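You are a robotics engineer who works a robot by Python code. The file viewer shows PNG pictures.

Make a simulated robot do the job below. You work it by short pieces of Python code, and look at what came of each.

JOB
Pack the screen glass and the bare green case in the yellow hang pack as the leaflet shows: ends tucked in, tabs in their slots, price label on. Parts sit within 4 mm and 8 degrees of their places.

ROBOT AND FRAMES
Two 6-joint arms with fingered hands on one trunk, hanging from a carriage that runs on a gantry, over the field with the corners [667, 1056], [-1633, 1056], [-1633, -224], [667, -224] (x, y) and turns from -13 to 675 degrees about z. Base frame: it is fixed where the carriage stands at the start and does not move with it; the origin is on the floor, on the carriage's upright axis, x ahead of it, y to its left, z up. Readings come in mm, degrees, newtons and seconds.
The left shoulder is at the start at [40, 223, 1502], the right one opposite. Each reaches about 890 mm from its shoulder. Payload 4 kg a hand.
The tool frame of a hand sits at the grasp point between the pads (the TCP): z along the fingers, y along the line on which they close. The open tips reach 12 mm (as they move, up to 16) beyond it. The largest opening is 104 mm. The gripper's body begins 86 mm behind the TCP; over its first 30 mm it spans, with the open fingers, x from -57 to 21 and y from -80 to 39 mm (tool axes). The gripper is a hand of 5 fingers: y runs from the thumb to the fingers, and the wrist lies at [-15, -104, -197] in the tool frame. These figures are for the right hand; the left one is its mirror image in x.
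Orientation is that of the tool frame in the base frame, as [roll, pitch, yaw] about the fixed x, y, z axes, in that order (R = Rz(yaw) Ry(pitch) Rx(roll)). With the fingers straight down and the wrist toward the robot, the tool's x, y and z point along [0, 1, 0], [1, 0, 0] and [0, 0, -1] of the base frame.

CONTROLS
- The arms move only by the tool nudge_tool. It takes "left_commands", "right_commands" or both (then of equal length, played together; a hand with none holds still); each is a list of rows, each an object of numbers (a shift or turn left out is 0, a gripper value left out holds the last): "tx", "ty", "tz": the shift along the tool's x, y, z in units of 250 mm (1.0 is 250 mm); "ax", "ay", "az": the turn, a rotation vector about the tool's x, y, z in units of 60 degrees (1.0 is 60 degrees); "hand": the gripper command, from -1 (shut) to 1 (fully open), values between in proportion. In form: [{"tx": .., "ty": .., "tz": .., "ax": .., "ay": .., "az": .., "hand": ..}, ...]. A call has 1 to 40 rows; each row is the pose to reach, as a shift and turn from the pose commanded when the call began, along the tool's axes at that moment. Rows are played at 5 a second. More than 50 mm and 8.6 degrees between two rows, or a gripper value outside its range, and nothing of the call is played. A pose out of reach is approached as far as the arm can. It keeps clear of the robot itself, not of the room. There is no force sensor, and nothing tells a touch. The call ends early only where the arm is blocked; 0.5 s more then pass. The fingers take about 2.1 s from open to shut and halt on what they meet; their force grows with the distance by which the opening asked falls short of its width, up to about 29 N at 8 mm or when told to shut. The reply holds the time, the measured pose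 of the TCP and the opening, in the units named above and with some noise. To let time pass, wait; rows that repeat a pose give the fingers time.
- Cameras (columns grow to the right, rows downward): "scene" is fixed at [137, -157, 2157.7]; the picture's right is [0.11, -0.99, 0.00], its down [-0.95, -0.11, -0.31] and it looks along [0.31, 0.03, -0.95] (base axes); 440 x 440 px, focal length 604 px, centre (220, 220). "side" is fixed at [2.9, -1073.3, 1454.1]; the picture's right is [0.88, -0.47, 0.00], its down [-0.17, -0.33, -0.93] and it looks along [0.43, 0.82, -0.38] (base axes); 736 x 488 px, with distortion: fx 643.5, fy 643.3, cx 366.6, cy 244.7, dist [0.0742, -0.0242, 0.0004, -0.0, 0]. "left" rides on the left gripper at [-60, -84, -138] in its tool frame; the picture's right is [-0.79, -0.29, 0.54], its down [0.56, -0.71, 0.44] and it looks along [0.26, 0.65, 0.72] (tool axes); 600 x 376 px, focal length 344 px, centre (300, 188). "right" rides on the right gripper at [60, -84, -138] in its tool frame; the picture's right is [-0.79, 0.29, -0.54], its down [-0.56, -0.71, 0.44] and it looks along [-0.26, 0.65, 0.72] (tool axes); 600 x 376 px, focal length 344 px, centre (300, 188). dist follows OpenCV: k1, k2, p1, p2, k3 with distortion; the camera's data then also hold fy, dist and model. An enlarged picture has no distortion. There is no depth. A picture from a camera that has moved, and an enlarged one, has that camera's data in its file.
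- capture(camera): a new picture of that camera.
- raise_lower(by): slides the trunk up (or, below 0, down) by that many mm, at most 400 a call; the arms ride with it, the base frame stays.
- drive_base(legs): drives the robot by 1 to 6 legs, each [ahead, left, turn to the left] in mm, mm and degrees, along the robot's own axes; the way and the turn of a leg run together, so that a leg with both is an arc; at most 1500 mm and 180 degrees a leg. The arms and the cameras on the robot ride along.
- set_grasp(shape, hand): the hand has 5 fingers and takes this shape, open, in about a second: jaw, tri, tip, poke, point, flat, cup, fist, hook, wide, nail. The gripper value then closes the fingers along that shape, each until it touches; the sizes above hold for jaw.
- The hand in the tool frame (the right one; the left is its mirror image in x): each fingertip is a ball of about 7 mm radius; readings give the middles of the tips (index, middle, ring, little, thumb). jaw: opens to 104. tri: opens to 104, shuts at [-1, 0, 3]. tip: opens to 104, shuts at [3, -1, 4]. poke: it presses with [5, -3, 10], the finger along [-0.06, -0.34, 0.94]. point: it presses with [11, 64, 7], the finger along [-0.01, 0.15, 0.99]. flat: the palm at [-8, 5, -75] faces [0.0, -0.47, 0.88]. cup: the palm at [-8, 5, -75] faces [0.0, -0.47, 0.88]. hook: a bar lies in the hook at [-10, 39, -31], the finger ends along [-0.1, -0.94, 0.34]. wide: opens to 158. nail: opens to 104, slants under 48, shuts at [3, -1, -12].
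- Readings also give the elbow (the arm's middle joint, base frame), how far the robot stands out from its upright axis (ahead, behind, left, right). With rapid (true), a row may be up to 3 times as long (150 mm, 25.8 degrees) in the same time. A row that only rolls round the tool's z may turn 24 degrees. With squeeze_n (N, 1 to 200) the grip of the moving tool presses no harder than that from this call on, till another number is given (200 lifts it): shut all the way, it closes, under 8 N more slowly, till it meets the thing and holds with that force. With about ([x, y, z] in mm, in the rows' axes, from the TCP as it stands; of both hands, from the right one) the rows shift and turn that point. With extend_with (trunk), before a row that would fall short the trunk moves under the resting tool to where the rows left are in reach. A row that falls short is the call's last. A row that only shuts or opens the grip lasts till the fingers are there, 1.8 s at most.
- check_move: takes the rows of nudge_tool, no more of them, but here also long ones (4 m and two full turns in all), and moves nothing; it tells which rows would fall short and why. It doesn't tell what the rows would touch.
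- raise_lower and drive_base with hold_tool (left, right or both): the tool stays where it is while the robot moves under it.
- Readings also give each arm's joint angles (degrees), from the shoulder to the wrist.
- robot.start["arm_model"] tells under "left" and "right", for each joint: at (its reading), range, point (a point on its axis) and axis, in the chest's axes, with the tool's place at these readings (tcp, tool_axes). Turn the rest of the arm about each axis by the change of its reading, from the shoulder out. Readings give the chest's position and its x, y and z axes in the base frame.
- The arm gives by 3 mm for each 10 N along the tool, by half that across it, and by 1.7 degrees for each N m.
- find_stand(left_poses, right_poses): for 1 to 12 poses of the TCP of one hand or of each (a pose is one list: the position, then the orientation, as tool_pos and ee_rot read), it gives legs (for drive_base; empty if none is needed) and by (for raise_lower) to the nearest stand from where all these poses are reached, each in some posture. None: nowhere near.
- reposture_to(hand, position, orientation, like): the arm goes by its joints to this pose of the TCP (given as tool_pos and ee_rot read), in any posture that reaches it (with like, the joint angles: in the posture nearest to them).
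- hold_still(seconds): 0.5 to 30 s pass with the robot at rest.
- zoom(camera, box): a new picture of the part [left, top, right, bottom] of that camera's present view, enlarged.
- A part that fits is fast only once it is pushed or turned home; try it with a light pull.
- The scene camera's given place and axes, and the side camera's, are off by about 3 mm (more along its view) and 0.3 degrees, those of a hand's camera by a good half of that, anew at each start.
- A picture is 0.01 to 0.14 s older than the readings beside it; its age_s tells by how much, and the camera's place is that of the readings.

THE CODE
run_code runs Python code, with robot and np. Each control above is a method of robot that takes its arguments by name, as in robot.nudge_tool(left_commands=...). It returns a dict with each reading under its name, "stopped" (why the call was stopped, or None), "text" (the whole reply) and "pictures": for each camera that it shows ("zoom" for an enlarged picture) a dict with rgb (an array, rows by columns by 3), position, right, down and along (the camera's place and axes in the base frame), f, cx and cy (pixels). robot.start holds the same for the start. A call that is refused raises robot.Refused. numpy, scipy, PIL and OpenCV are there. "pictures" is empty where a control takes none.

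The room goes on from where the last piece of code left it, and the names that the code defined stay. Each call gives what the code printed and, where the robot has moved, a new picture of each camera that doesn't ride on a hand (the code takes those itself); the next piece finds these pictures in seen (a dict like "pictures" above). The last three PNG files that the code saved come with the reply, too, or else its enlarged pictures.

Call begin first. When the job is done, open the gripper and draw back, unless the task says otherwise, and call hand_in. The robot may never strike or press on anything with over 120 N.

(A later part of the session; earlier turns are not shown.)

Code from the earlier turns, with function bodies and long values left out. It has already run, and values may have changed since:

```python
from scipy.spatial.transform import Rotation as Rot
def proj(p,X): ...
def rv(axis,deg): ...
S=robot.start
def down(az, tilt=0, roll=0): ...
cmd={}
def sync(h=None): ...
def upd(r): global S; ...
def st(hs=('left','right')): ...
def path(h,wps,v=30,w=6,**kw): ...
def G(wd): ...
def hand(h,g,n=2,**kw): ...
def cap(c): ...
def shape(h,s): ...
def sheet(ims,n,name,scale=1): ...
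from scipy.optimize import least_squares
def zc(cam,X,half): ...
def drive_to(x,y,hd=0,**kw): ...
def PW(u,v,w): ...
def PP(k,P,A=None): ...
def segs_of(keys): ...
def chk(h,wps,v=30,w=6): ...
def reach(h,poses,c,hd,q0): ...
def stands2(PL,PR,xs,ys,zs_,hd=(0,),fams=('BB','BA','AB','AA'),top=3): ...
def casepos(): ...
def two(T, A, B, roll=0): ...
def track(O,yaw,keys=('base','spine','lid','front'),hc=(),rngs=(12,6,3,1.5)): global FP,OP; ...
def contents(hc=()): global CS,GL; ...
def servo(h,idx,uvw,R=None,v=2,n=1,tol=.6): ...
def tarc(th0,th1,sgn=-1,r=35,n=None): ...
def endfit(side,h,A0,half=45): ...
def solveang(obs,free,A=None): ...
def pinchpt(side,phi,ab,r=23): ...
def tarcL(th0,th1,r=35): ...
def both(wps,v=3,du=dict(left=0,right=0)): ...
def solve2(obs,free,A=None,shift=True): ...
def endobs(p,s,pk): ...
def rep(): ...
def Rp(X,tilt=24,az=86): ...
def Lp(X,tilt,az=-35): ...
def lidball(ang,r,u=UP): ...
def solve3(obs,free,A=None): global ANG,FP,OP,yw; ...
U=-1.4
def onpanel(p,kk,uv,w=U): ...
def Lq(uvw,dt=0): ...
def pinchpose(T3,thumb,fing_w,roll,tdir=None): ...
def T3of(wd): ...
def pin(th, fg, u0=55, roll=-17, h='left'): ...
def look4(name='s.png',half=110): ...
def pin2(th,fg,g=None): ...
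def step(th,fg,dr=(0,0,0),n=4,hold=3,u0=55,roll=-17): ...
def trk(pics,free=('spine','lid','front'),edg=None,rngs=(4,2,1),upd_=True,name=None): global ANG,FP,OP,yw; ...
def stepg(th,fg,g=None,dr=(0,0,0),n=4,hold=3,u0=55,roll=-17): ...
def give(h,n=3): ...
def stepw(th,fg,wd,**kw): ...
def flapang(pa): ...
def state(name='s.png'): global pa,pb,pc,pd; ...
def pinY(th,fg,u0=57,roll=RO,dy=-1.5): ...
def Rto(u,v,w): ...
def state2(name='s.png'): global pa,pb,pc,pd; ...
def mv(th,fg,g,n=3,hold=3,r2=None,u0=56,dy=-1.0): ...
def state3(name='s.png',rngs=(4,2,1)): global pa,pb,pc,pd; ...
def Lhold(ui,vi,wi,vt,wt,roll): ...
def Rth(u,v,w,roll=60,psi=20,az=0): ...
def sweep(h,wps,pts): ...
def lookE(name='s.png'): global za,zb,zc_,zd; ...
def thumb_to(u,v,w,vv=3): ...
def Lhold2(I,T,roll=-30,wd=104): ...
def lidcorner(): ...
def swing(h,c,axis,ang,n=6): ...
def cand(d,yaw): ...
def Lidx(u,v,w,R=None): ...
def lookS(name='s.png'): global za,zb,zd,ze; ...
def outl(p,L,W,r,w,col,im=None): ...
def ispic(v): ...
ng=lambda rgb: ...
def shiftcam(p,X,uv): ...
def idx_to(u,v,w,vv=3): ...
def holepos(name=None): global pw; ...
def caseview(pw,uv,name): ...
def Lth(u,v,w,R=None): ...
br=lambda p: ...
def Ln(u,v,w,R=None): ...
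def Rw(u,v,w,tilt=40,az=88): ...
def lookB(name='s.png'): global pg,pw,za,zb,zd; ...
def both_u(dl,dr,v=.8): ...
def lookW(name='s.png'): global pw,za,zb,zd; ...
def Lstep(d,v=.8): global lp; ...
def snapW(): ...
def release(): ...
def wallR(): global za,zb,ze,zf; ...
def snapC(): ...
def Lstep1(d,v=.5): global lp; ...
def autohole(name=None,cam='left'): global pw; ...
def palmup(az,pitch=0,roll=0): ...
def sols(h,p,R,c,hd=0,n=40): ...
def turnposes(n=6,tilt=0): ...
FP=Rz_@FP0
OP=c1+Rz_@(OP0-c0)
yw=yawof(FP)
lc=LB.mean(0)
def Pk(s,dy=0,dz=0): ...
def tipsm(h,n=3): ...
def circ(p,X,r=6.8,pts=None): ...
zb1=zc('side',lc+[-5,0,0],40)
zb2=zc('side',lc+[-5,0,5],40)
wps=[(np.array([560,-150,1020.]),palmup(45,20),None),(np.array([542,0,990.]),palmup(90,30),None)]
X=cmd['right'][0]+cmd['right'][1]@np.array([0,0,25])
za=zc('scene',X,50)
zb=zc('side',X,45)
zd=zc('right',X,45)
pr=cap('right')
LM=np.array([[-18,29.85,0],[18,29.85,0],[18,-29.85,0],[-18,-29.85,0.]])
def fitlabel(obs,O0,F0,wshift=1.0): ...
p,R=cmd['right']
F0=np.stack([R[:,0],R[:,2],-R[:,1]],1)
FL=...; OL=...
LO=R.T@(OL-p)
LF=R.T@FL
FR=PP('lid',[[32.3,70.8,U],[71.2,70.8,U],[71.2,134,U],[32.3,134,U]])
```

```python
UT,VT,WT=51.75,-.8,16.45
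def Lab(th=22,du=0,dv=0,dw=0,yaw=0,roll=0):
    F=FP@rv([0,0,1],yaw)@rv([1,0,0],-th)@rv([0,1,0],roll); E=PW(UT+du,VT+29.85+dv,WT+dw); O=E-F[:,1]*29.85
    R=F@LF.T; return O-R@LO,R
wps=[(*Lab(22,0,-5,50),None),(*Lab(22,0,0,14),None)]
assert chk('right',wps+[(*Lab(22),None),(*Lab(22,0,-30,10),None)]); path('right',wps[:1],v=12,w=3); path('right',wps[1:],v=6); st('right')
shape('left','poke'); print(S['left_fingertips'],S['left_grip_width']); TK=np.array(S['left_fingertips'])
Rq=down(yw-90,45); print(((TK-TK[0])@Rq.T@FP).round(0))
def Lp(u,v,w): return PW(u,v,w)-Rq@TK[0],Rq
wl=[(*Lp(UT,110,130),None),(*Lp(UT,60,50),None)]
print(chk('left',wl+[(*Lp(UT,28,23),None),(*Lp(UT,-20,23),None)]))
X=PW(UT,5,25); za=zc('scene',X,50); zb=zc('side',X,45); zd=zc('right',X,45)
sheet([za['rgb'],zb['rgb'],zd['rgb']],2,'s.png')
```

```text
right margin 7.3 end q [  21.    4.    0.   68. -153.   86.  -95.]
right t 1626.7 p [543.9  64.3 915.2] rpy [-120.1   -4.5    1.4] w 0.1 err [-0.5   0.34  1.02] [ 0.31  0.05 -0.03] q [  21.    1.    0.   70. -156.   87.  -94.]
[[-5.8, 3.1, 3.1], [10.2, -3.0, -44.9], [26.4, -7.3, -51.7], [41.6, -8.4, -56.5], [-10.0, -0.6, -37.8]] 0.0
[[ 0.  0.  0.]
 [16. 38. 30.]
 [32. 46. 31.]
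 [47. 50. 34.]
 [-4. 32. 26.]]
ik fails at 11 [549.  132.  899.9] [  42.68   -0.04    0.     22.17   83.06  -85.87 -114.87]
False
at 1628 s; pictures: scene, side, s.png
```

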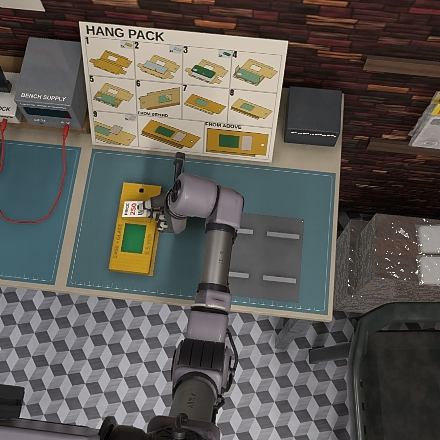

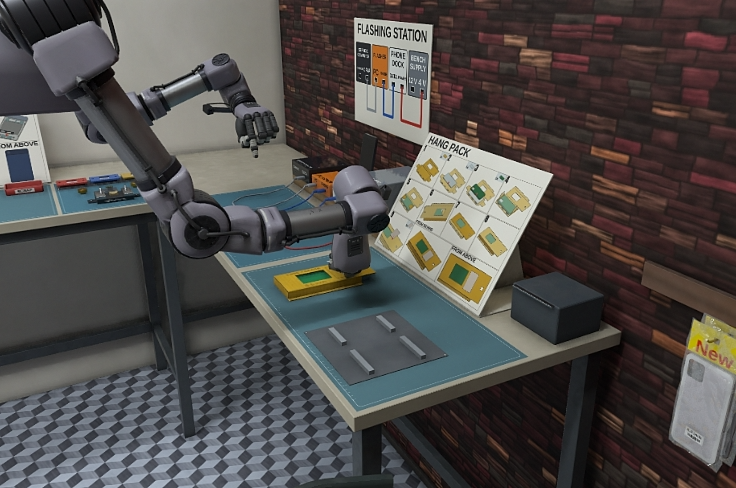

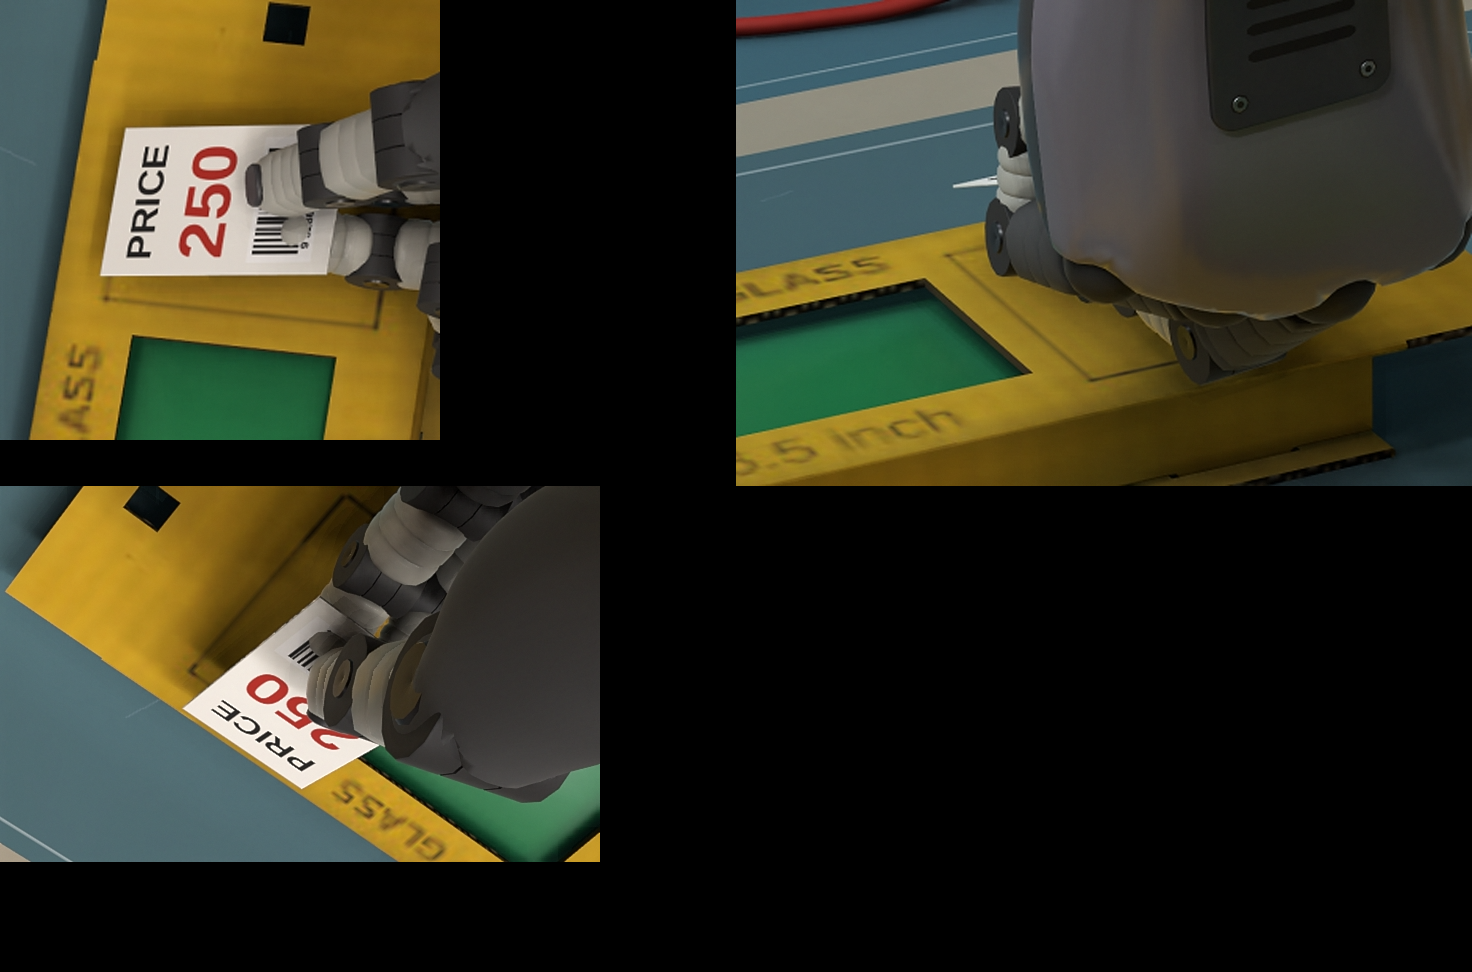

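```python
import io,contextlib
for az in (-90,-80,-70,-60):
    for tilt in (35,40,45,50):
        Rq=down(az,tilt); print(az,tilt,end=' ')
        chk('left',[(*Lp(UT,110,130),None),(*Lp(UT,60,50),None),(*Lp(UT,28,20),None),(*Lp(UT,0,20),None)])
```

```text
-90 35 left margin 4.6 end q [  40.   -6.    0.   29.   70.  -78. -108.]
-90 40 ik fails at 12 [549.02 115.97 883.78] [  51.62   -2.35    0.      3.85   78.94  -79.07 -123.3 ]
-90 45 ik fails at 11 [549.   131.99 898.4 ] [  39.72   -0.11    0.     28.12   82.55  -86.29 -111.89]
-90 50 ik fails at 10 [548.99 147.97 913.02] [  42.13    2.13    0.     22.66   87.94  -90.19 -115.29]
-80 35 left margin 3.7 end q [ 26.  -7.   0.  54.  67. -73. -95.]
-80 40 left margin 5.5 end q [  28.   -5.    0.   48.   75.  -73. -101.]
-80 45 left margin 7.1 end q [  32.   -4.    0.   37.   84.  -74. -109.]
-80 50 ik fails at 12 [548.18 116.91 883.02] [  33.33   -0.24    0.     32.38   91.46  -78.64 -114.21]
-70 35 left margin 2.1 end q [ 18.  -9.   0.  66.  64. -65. -88.]
-70 40 left margin 4.1 end q [ 19.  -7.   0.  62.  73. -65. -94.]
-70 45 left margin 5.9 end q [  20.   -5.    0.   57.   82.  -66. -100.]
-70 50 left margin 7.5 end q [  23.   -4.    0.   49.   91.  -67. -108.]
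-60 35 left margin -0.4 end q [ 11. -11.   0.  75.  60. -57. -82.]
-60 40 left margin 1.8 end q [ 12.  -9.   0.  72.  69. -56. -89.]
-60 45 left margin 3.8 end q [ 12.  -7.   0.  68.  80. -56. -96.]
-60 50 left margin 5.7 end q [  14.   -5.    0.   62.   90.  -57. -105.]
at 1628 s; pictures: none, as the robot has not moved
```

```python
Rq=down(-72,46)
wl=[(*Lp(UT,110,130),None),(*Lp(UT,65,45),None)]
assert chk('left',wl+[(*Lp(UT,28,20),None),(*Lp(UT,5,20),None)])
path('left',wl,v=20); give('left')
X=PW(UT,10,25); za=zc('scene',X,45); zl=zc('left',X,45); zd=zc('right',X,45); pl=cap('left')
sheet([br(za),br(zl),br(zd),pl['rgb']],2,'s.png'); print((zl['position']-OP)@FP)
```

```text
left margin 7.0 end q [  23.   -4.    0.   53.   84.  -68. -103.]
left give uvw [ 1.3  1.  -1.7] rot uvw [-0.06 -0.13 -0.3 ] tips [[52.9, 67.9, 41.1], [55.5, 110.0, 72.9], [42.4, 100.1, 70.0]] w 0.0
[-46.12 202.98  79.06]
at 1634 s; pictures: scene, side, s.png
```

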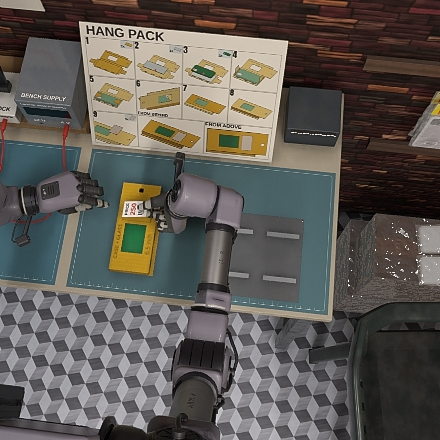

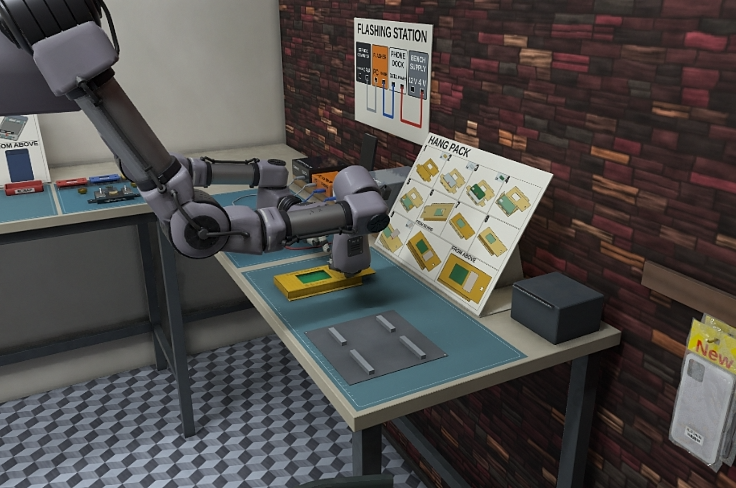

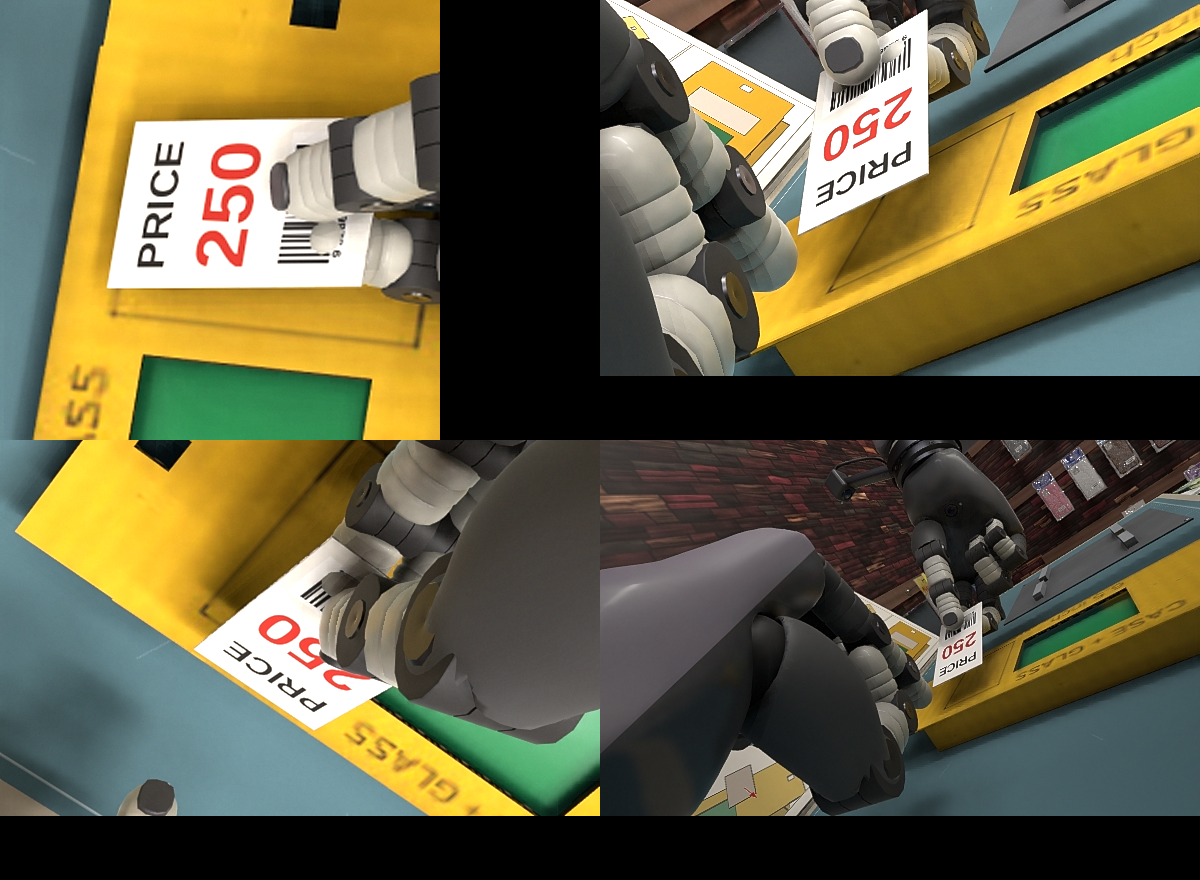

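```python
def fitlab2(obs,O0,F0):
    def fn(y):
        F=Rot.from_rotvec(y[3:6]/30).as_matrix()@F0; X=np.vstack([O0+y[:3]+LM@F.T,FR]); r=[]
        for k,(p,idx,uv) in enumerate(obs):
            q=dict(p); q['position']=p['position']+y[6+3*k:9+3*k]
            r.append(((proj(q,X[idx])-np.array(uv,float))*(((X[idx]-p['position'])@p['along'])/p['f'])[:,None]).ravel()/.2)
            r.append(y[6+3*k:9+3*k]/(1 if p['cam'] in('scene','side') else 2.5))
        return np.concatenate(r)
    s=least_squares(fn,np.zeros(6+3*len(obs))); y=s.x; F=Rot.from_rotvec(y[3:6]/30).as_matrix()@F0; O=O0+y[:3]
    print('res',np.abs(s.fun).max().round(1),'shifts',y[6:].round(1)); C=(O+LM@F.T-OP)@FP; print(C.round(1))
    E=(C[0]+C[1])/2; d=C[1]-C[0]; print('far edge off',(E-[UT,VT+29.85,WT]).round(1),'yaw',np.degrees(np.arctan2(d[1],d[0])).round(1),'roll',np.degrees(np.arcsin(-d[2]/36)).round(1),'tilt',np.degrees(np.arcsin((C[3,2]-C[0,2])/59.7)).round(1))
    return O,F
p,R=cmd['right']
OL,FL=fitlab2([(za,[0,1,3,4,7],[[107,287],[135,121],[362,286],[112,313],[417,346]]),(zl,[0,1,3,4,5,7],[[329,172],[198,235],[328,9],[376,225],[232,291],[409,116]]),(zd,[0,1,2,5],[[312,289],[194,209],[342,83],[203,172]])],p+R@LO,R@LF)
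LO=R.T@(OL-p); LF=R.T@FL; print(LO)
```

```text
res 7.0 shifts [ 0.1  0.3 -0.5 -0.2 -0.2 -0.4 -0.2  4.9 -2.3]
[[ 33.8  30.1  31.1]
 [ 69.8  29.5  31.5]
 [ 68.6 -26.2  53.1]
 [ 32.6 -25.6  52.7]]
far edge off [ 0.   0.7 14.9] yaw -1.0 roll -0.7 tilt 21.2
[-1.84 -3.57 22.98]
at 1634 s; pictures: none, as the robot has not moved
```

```python
path('right',[(*Lab(22,0,0,3),None)],v=2,w=1); give('right',2)
X=PW(UT,10,22); za=zc('scene',X,45); zl=zc('left',X,40); zd=zc('right',X,45); zb=zc('side',PW(UT,-10,22),45)
sheet([br(za),br(zl),br(zd),br(zb)],2,'s.png')
```

```text
right give uvw [-1.8 -0.7  0.5] rot uvw [-0.09 -0.18  0.13] tips [[58.5, -19.8, 32.9], [43.7, -20.4, 32.5], [51.7, -15.5, 43.4]] w 0.1
at 1637 s; pictures: scene, side, s.png
```

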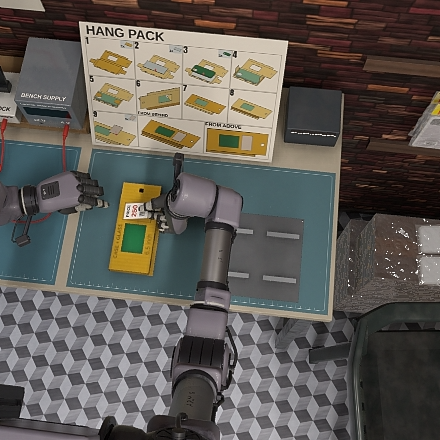

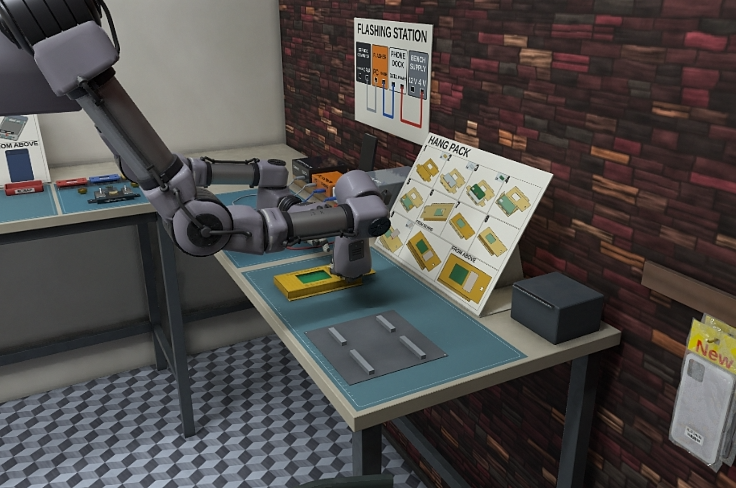

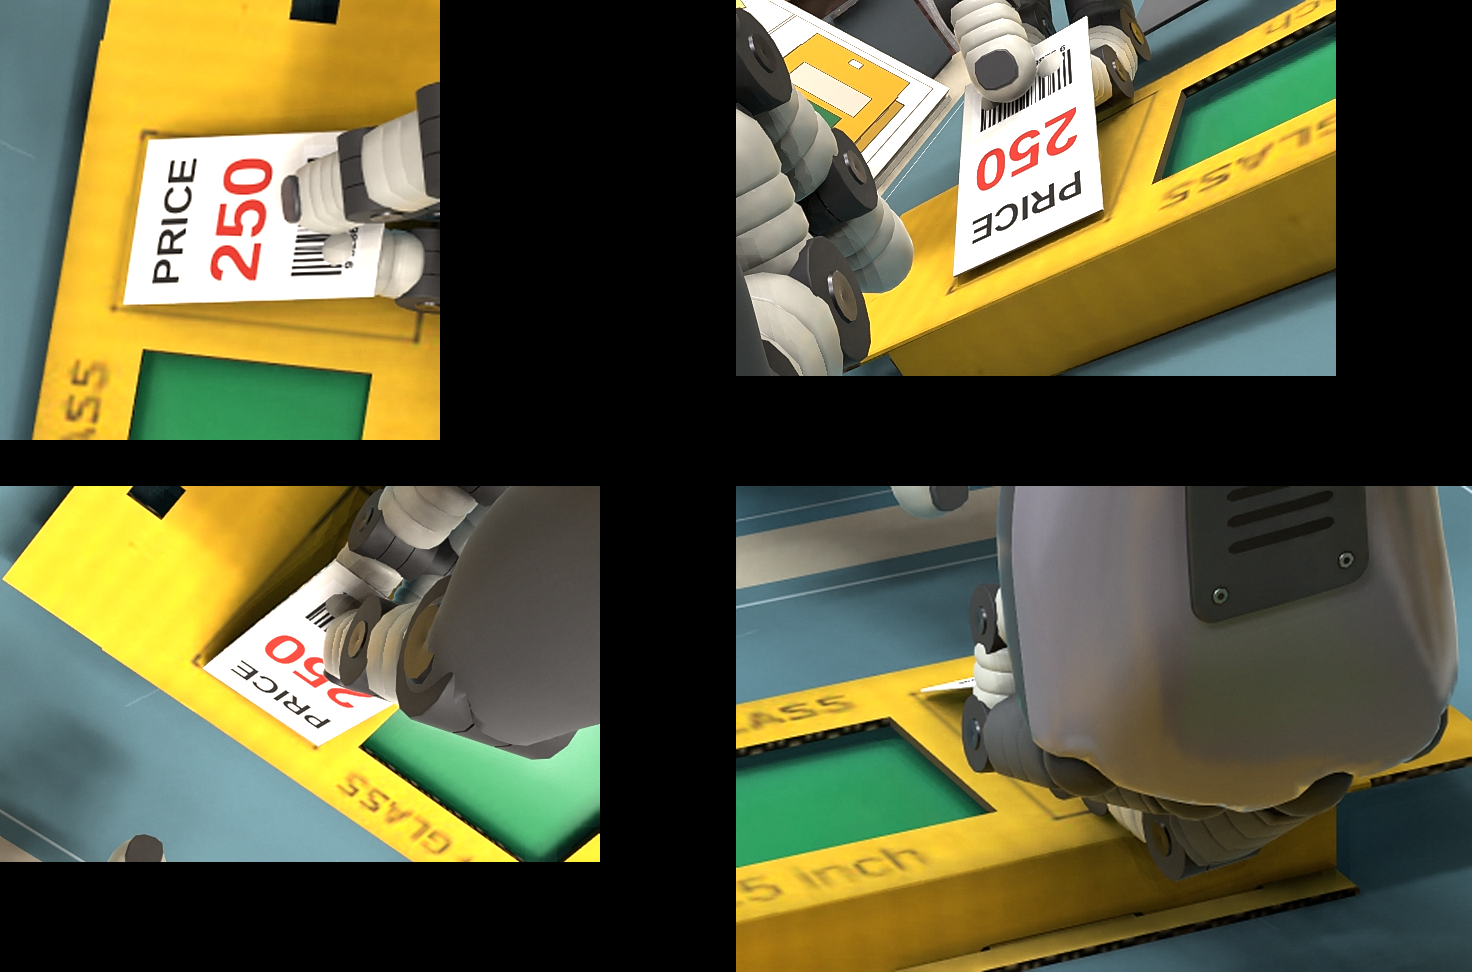

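```python
p,R=cmd['right']
OL,FL=fitlab2([(za,[0,1,3,4,5,7],[[123,304],[150,139],[376,297],[115,308],[145,131],[417,341]]),(zl,[0,1,3,4,5,7],[[367,209],[218,275],[350,17],[372,218],[214,291],[412,98]]),(zb,[0,4,7],[[184,205],[176,208],[319,332]])],p+R@LO,R@LF)
```

```text
res 5.8 shifts [-0.1  0.7 -0.8 -2.6  3.1  0.6  0.1 -0.4 -0.3]
[[ 32.8  28.4  17.8]
 [ 68.7  28.8  18.8]
 [ 68.7 -25.9  42.8]
 [ 32.7 -26.3  41.8]]
far edge off [-1.  -0.5  1.8] yaw 0.6 roll -1.6 tilt 23.7
at 1637 s; pictures: none, as the robot has not moved
```

```python
path('right',[(*Lab(22,.8,.3,1.3,0,1),None)],v=.6,w=.5); give('right',1)
TK=np.array(S['left_fingertips']); print(TK[0])
path('left',[(*Lp(UT-.5,30,38),None)],v=6); path('left',[(*Lp(UT-.5,26.5,31),None)],v=2); give('left')
X=PW(UT,15,22); za=zc('scene',X,45); zl=zc('left',X,40); zd=zc('right',X,45)
sheet([br(za),br(zl),br(zd)],3,'s.png')
```

```text
right give uvw [ 1.1 -1.4  1.3] rot uvw [-0.23 -0.11  0.1 ] tips [[62.1, -20.2, 31.9], [47.2, -20.8, 31.7], [55.5, -15.9, 42.5]] w 0.1
[-5.3  0.3  3.3]
left give uvw [ 1.8 -0.9 -0.3] rot uvw [ 0.03 -0.1  -0.4 ] tips [[53.0, 25.7, 30.6], [55.6, 67.7, 62.5], [42.6, 57.8, 59.5]] w 0.0
at 1643 s; pictures: scene, side, s.png
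```

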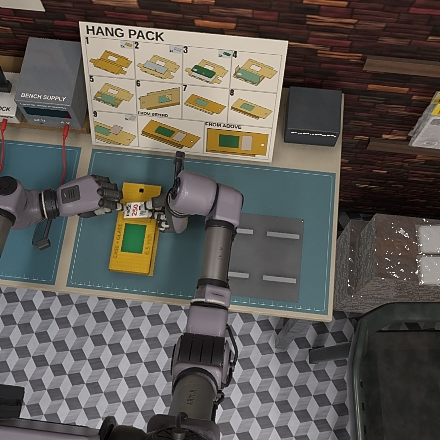

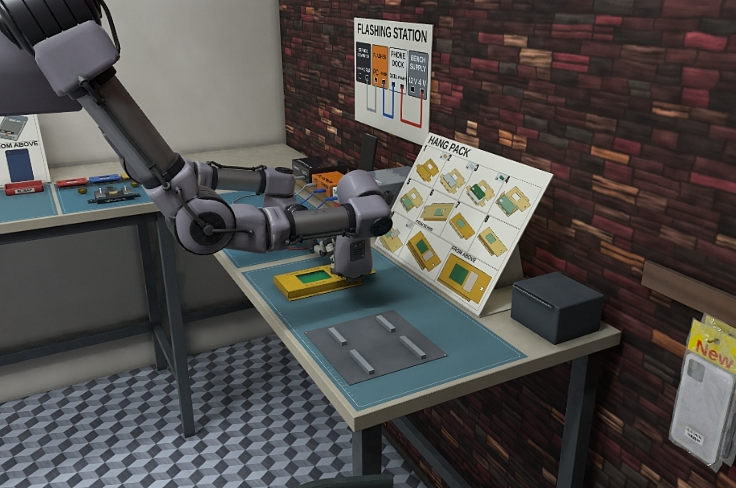

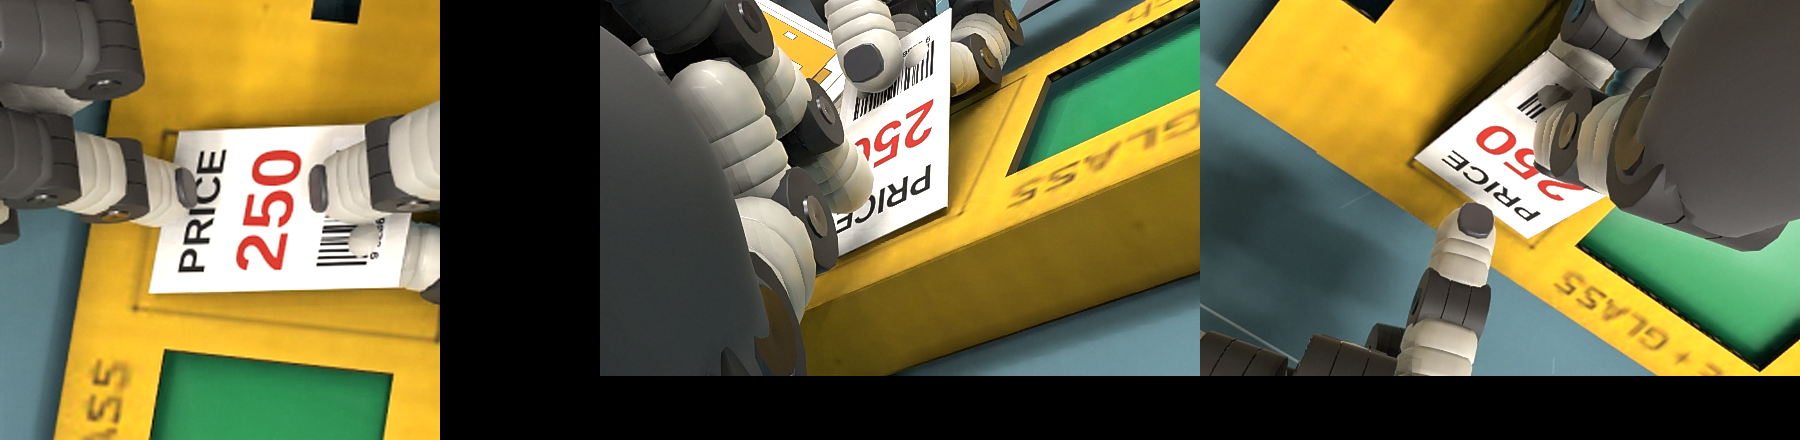

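```python
p,R=cmd['right']
OL,FL=fitlab2([(za,[0,1,3,4,5,7],[[150,294],[179,130],[404,286],[134,307],[165,130],[437,340]]),(zl,[0,3,4,7],[[348,206],[350,7],[360,213],[427,76]]),(zd,[0,1,4,5],[[330,236],[216,155],[330,250],[210,162]])],p+R@LO,R@LF)
```

```text
res 3.6 shifts [-0.   0.3 -0.9  1.  -4.4 -3.2  0.4  1.9  1.4]
[[ 35.4  27.5  17.6]
 [ 71.4  27.4  16.9]
 [ 71.8 -27.6  39.9]
 [ 35.8 -27.6  40.7]]
far edge off [ 1.6 -1.6  0.8] yaw -0.1 roll 1.2 tilt 22.7
at 1643 s; pictures: none, as the robot has not moved
```

```python
path('right',[(*Lab(22,-.4,1.6,.9,0,0),None)],v=.5,w=.4); give('right',1)
path('left',[(*Lp(UT-1.5,25.5,28),None)],v=1); give('left',2)
X=PW(UT,15,22); za=zc('scene',X,45); zl=zc('left',X,40); zd=zc('right',X,45)
sheet([br(za),br(zl),br(zd)],3,'s.png')
```

```text
right give uvw [-0.9 -1.4  0.2] rot uvw [-0.2   0.21  0.02] tips [[59.8, -19.9, 29.9], [42.8, -18.7, 30.8], [52.7, -15.4, 41.6]] w 0.1
left give uvw [0.2 0.6 1.2] rot uvw [ 0.03 -0.1  -0.3 ] tips [[50.5, 26.1, 29.2], [53.0, 68.1, 61.1], [40.0, 58.2, 58.1]] w 0.0
at 1646 s; pictures: scene, side, s.png
```

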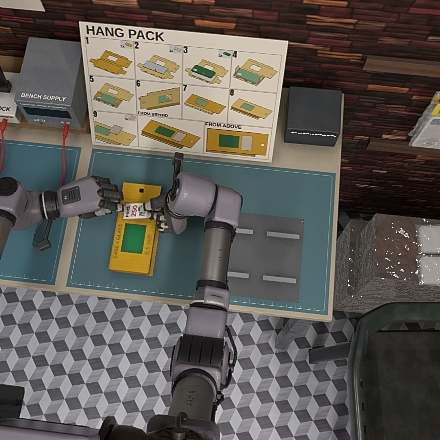

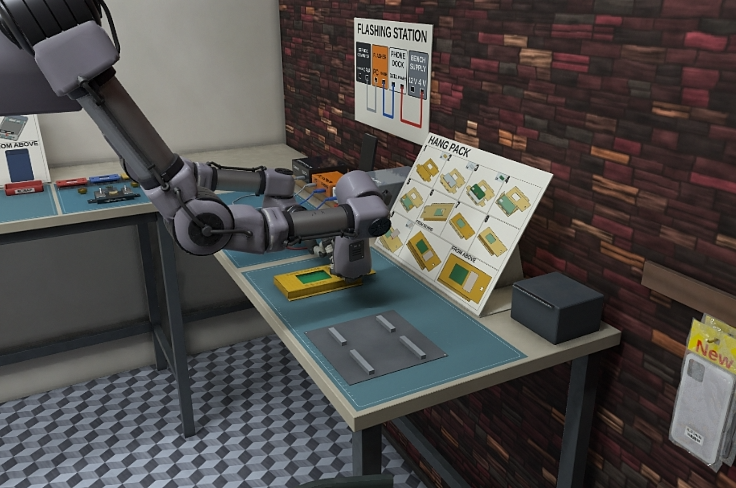

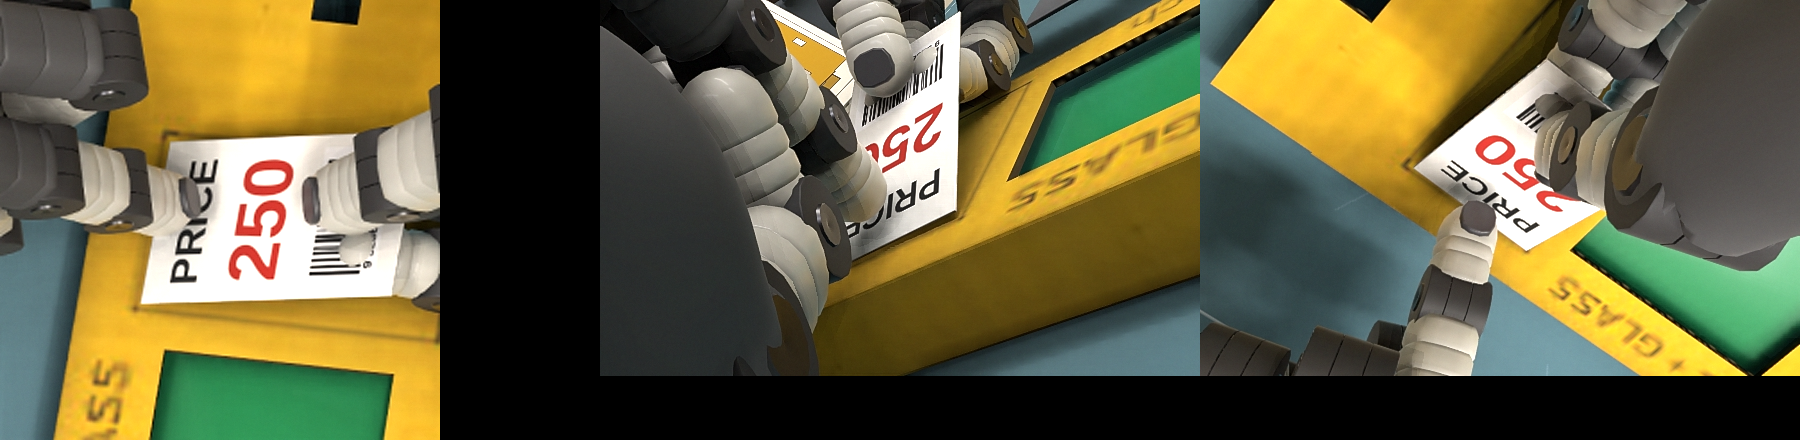

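```python
for w in (26,24.5,23):
    path('left',[(*Lp(UT-1,26,w),None)],v=.6); give('left',2)
def lookL(name='s.png'):
    global za,zl,zd
    X=PW(UT,5,22); za=zc('scene',X,48); zl=zc('left',X,42); zd=zc('right',X,48)
    sheet([br(za),br(zl),br(zd)],3,name)
lookL()
```

```text
left give uvw [0.8 0.7 0.9] rot uvw [-0.   0.  -0.3] tips [[51.5, 26.7, 26.9], [54.1, 68.7, 58.7], [41.1, 58.8, 55.8]] w 0.0
left give uvw [ 0.2 -0.9  1. ] rot uvw [ 0.03 -0.1  -0.3 ] tips [[50.9, 25.1, 25.5], [53.4, 67.2, 57.3], [40.4, 57.3, 54.4]] w 0.0
left give uvw [-0.1 -0.6 -0. ] rot uvw [ 0.   0.  -0.4] tips [[50.6, 25.4, 23.0], [53.3, 67.5, 54.8], [40.2, 57.6, 51.9]] w 0.0
at 1652 s; pictures: scene, side, s.png
```

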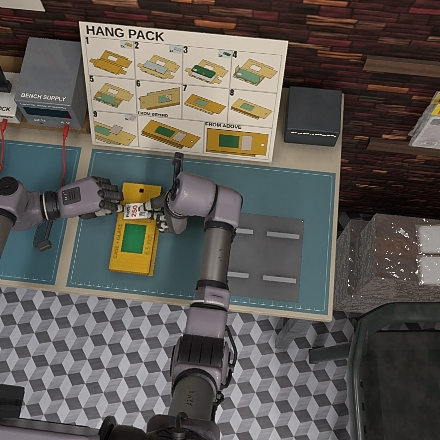

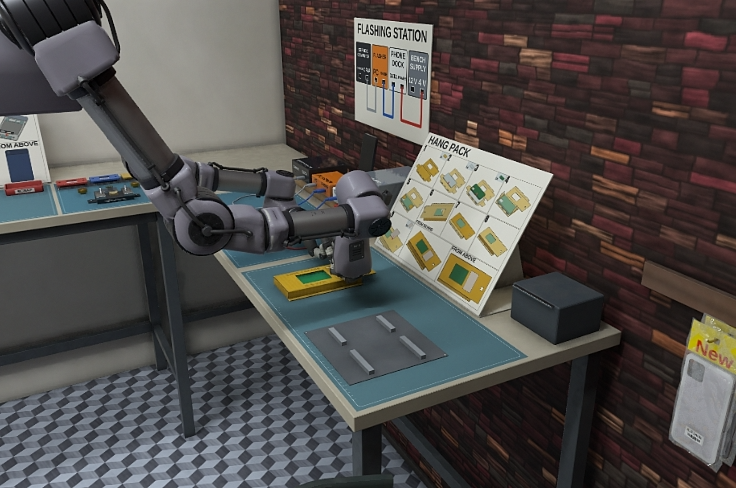

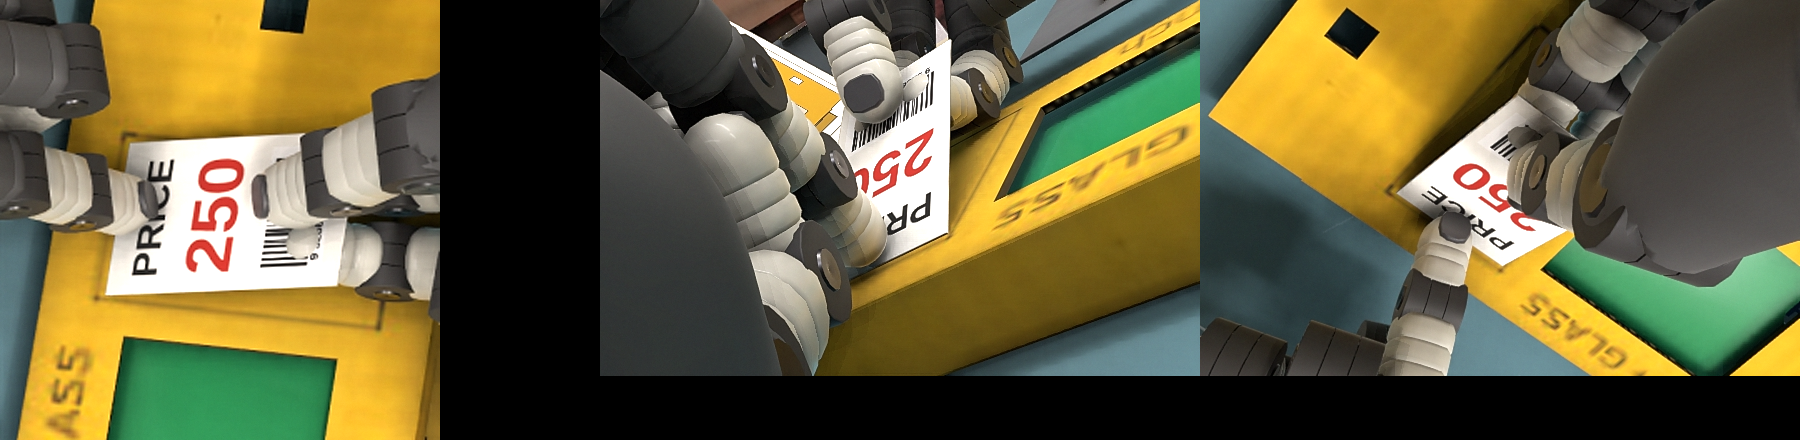

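```python
path('left',[(*Lp(UT-1,26,21.7),None)],v=.5); give('left',2)
lookL('t.png')
hand('right',G(10),6); give('right',1); give('left',1)
lookL()
```

```text
left give uvw [-0.2 -0.7  1. ] rot uvw [-0.18 -0.11 -0.35] tips [[50.5, 25.3, 22.7], [53.1, 67.5, 54.4], [40.0, 57.6, 51.5]] w 0.0
right give uvw [-0.   1.6  4.9] rot uvw [-0.21  0.51 -0.07] tips [[61.3, -19.7, 30.6], [44.4, -19.5, 30.3], [52.5, -7.4, 51.5]] w 10.6
left give uvw [ 0.5 -0.7  1.1] rot uvw [-0.06 -0.13 -0.4 ] tips [[48.8, 33.5, 19.8], [53.8, 67.4, 54.6], [40.8, 57.5, 51.7]] w 0.0
at 1658 s; pictures: scene, side, t.png, s.png
```

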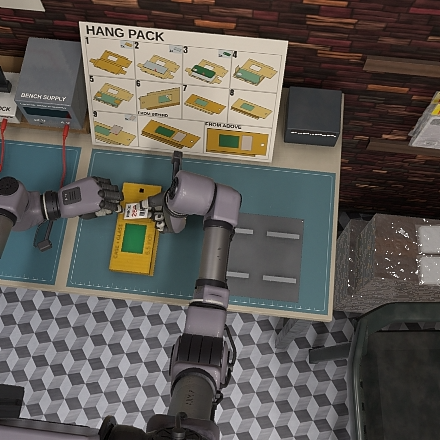

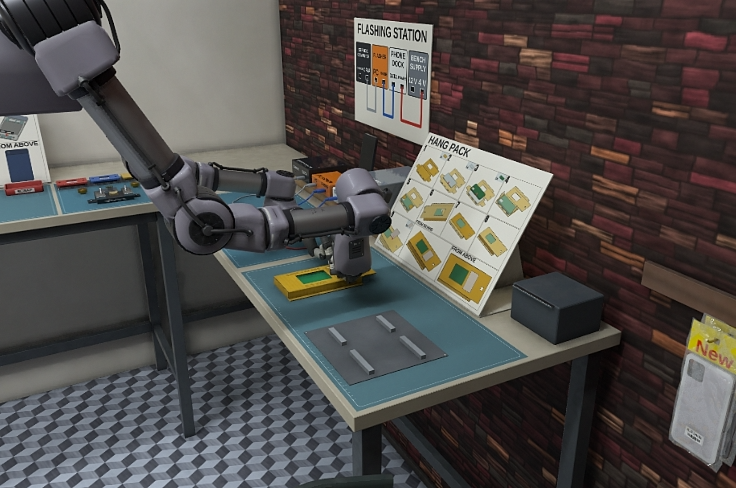

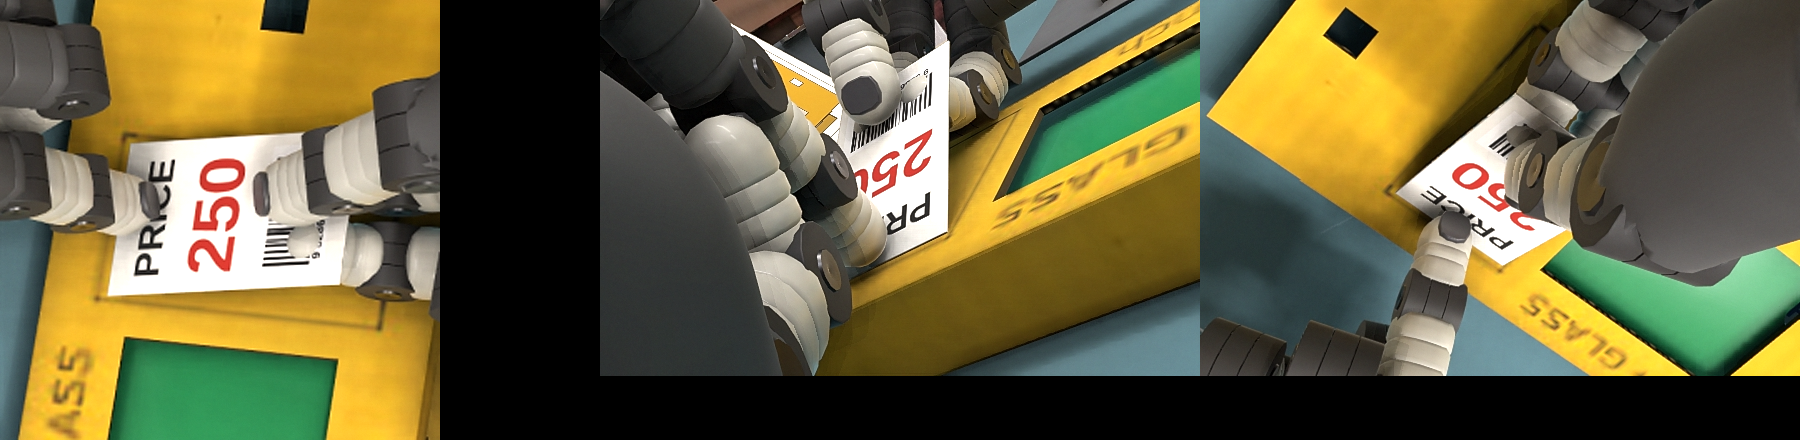

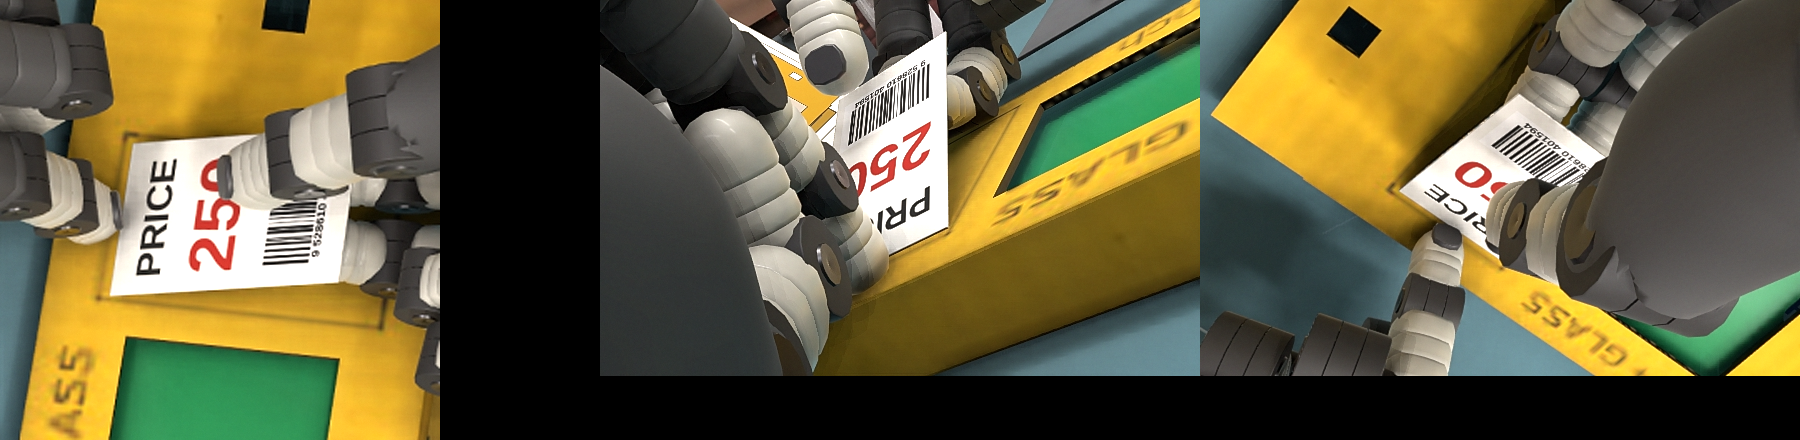

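```python
print(S['text'][:1500]); give('right',2); give('left',2)
zb=zc('side',PW(UT,-45,22),40); zs_=zc('scene',PW(UT-10,-55,20),45); zl=zc('left',PW(UT-10,-45,22),30); zd=zc('right',PW(UT+5,-45,20),45)
sheet([br(zb),br(zs_),br(zl),br(zd)],2,'s.png')
```

```text
t: 1657.6
left_tool_pos: [547.0, 113.0, 888.3]
left_ee_rot: [133.9, -0.1, 17.6]
left_grip_width: 0.0
left_shape: poke
left_fingertips: [[-5.2, -7.8, -0.8], [9.9, -4.1, -47.1], [26.6, -7.2, -55.4], [41.5, -10.0, -61.8], [-5.5, -2.4, -41.1]]
left_joint angles: [21.6, -2.1, 0.0, 55.4, 85.4, -69.7, -101.4]
left_elbow: [215.9, 329.0, 1111.6]
right_tool_pos: [545.1, 66.7, 905.9]
right_ee_rot: [-121.4, -3.4, 2.3]
right_grip_width: 10.6
right_shape: tri
right_fingertips: [[7.0, 12.1, 3.7], [-9.9, 11.0, 4.1], [-25.8, -7.4, -56.5], [-42.7, -8.6, -61.9], [-0.1, -12.8, 3.4]]
right_joint angles: [22.0, 0.0, 0.0, 66.5, -158.1, 86.5, -94.6]
right_elbow: [213.0, -105.6, 1111.1]
trunk travel left (down, up): [-592.0, 208.0]
robot x, y, heading: [19.0, 118.1, -0.4]
stands out: [599.0, 94.0, 281.0, 278.0]
chest position: [19.7, 120.4, 1418.9]
chest axes: [[1.0, -0.0089, 0.0004], [0.0089, 1.0, 0.0002], [-0.0004, -0.0002, 1.0]]
right give uvw [0.1 1.  4.9] rot uvw [-0.16  0.46 -0.12] tips [[61.4, -20.3, 30.5], [44.0, -21.2, 30.7], [52.6, -8.0, 51.5]] w 11.4
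left give uvw [0.4 0.9 1.2] rot uvw [ 0.03 -0.1  -0.3 ] tips [[50.0, 31.0, 21.4], [53.6, 68.9, 54.8], [40.0, 59.6, 51.5]] w 0.0
at 1660 s; pictures: scene, side, s.png
```

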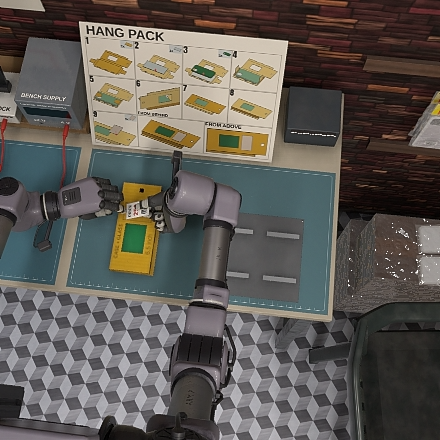

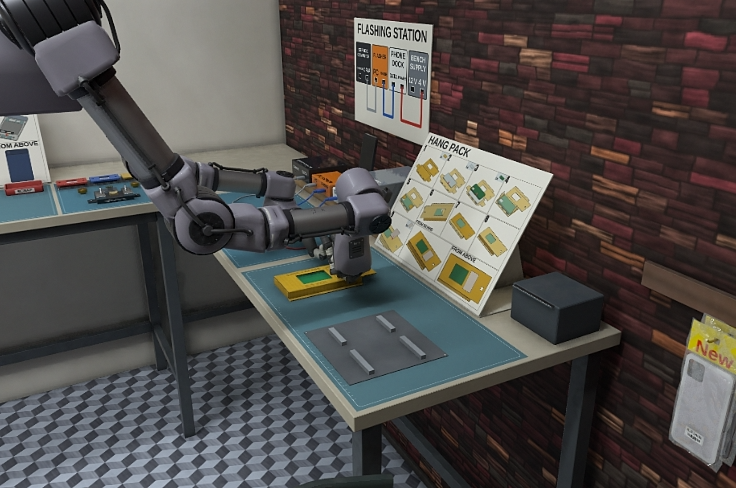

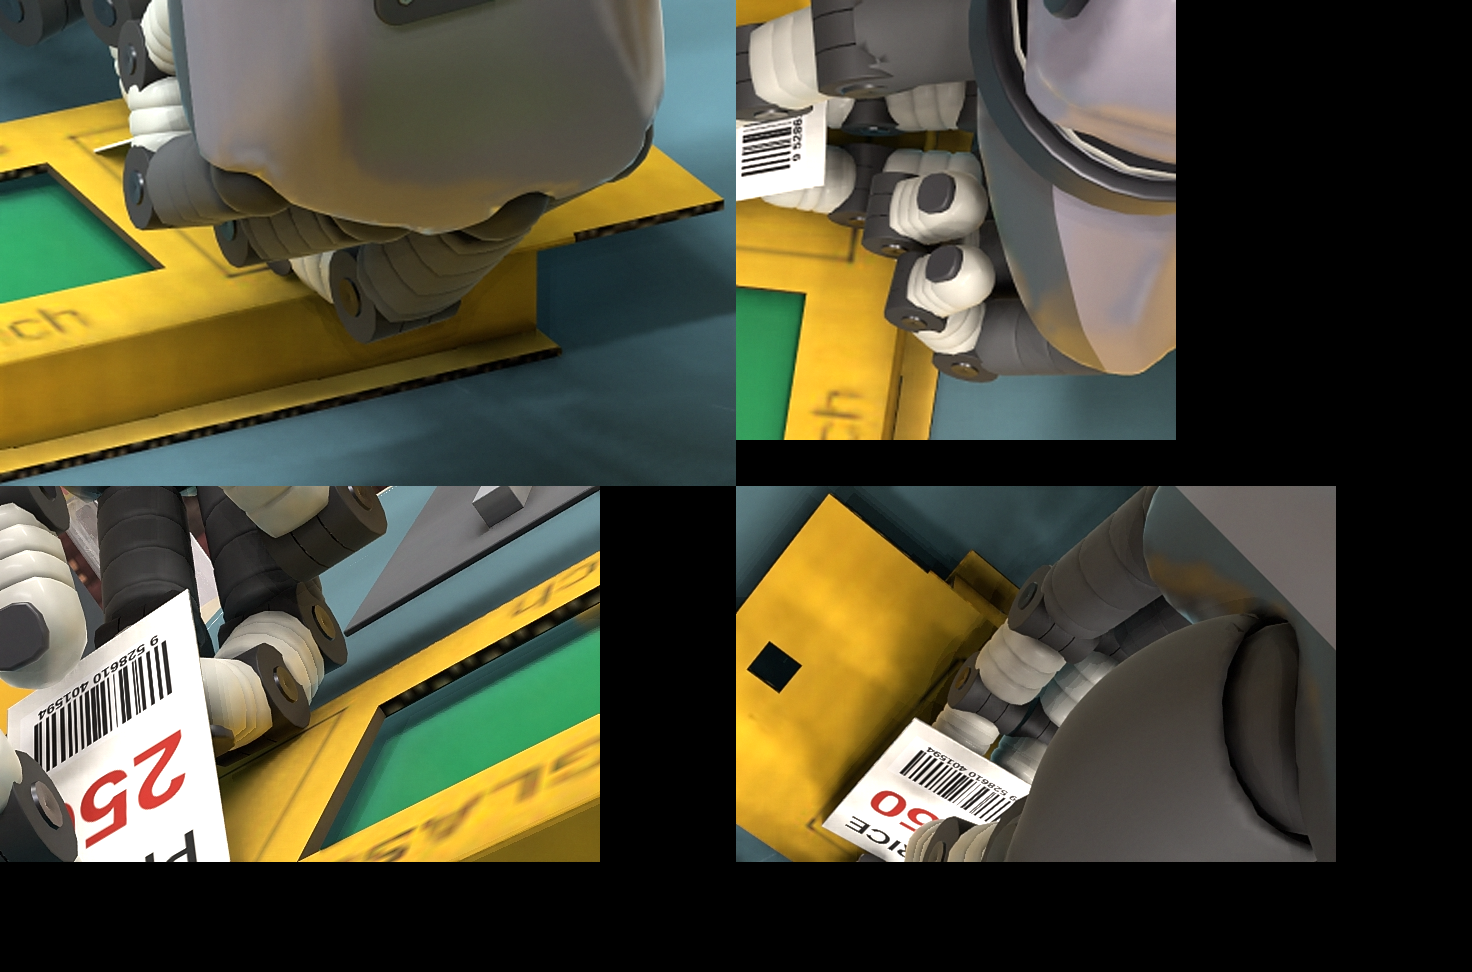

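```python
path('left',[(*Lp(UT-1,28,31),None)],v=1.5); give('left',2)
path('left',[(*Lp(UT-1,20,32),None)],v=1.5); give('left',2)
for w in (28,26.5,25.2):
    path('left',[(*Lp(UT-1,20,w),None)],v=.6); give('left',2)
lookL()
```

```text
left give uvw [ 0.8 -1.2  0.1] rot uvw [ 0.03 -0.1  -0.3 ] tips [[52.3, 27.5, 31.2], [54.1, 68.9, 63.0], [40.5, 59.5, 59.7]] w 0.0
left give uvw [ 1.2  0.1 -0.8] rot uvw [ 0.03 -0.1  -0.3 ] tips [[52.7, 20.9, 31.3], [54.5, 62.2, 63.1], [40.9, 52.9, 59.8]] w 0.0
left give uvw [ 1.2 -0.6 -0.7] rot uvw [ 0.03 -0.1  -0.3 ] tips [[52.7, 20.1, 27.4], [54.5, 61.5, 59.2], [40.9, 52.1, 55.9]] w 0.0
left give uvw [ 0.3 -0.5  1.4] rot uvw [ 0.03 -0.1  -0.3 ] tips [[51.8, 20.2, 28.0], [53.6, 61.6, 59.7], [40.0, 52.2, 56.5]] w 0.0
left give uvw [ 0.1 -0.7 -0.1] rot uvw [-0.02 -0.11 -0.35] tips [[51.1, 19.9, 24.8], [53.4, 61.4, 57.0], [39.7, 52.0, 53.7]] w 0.0
at 1672 s; pictures: scene, side, s.png
```

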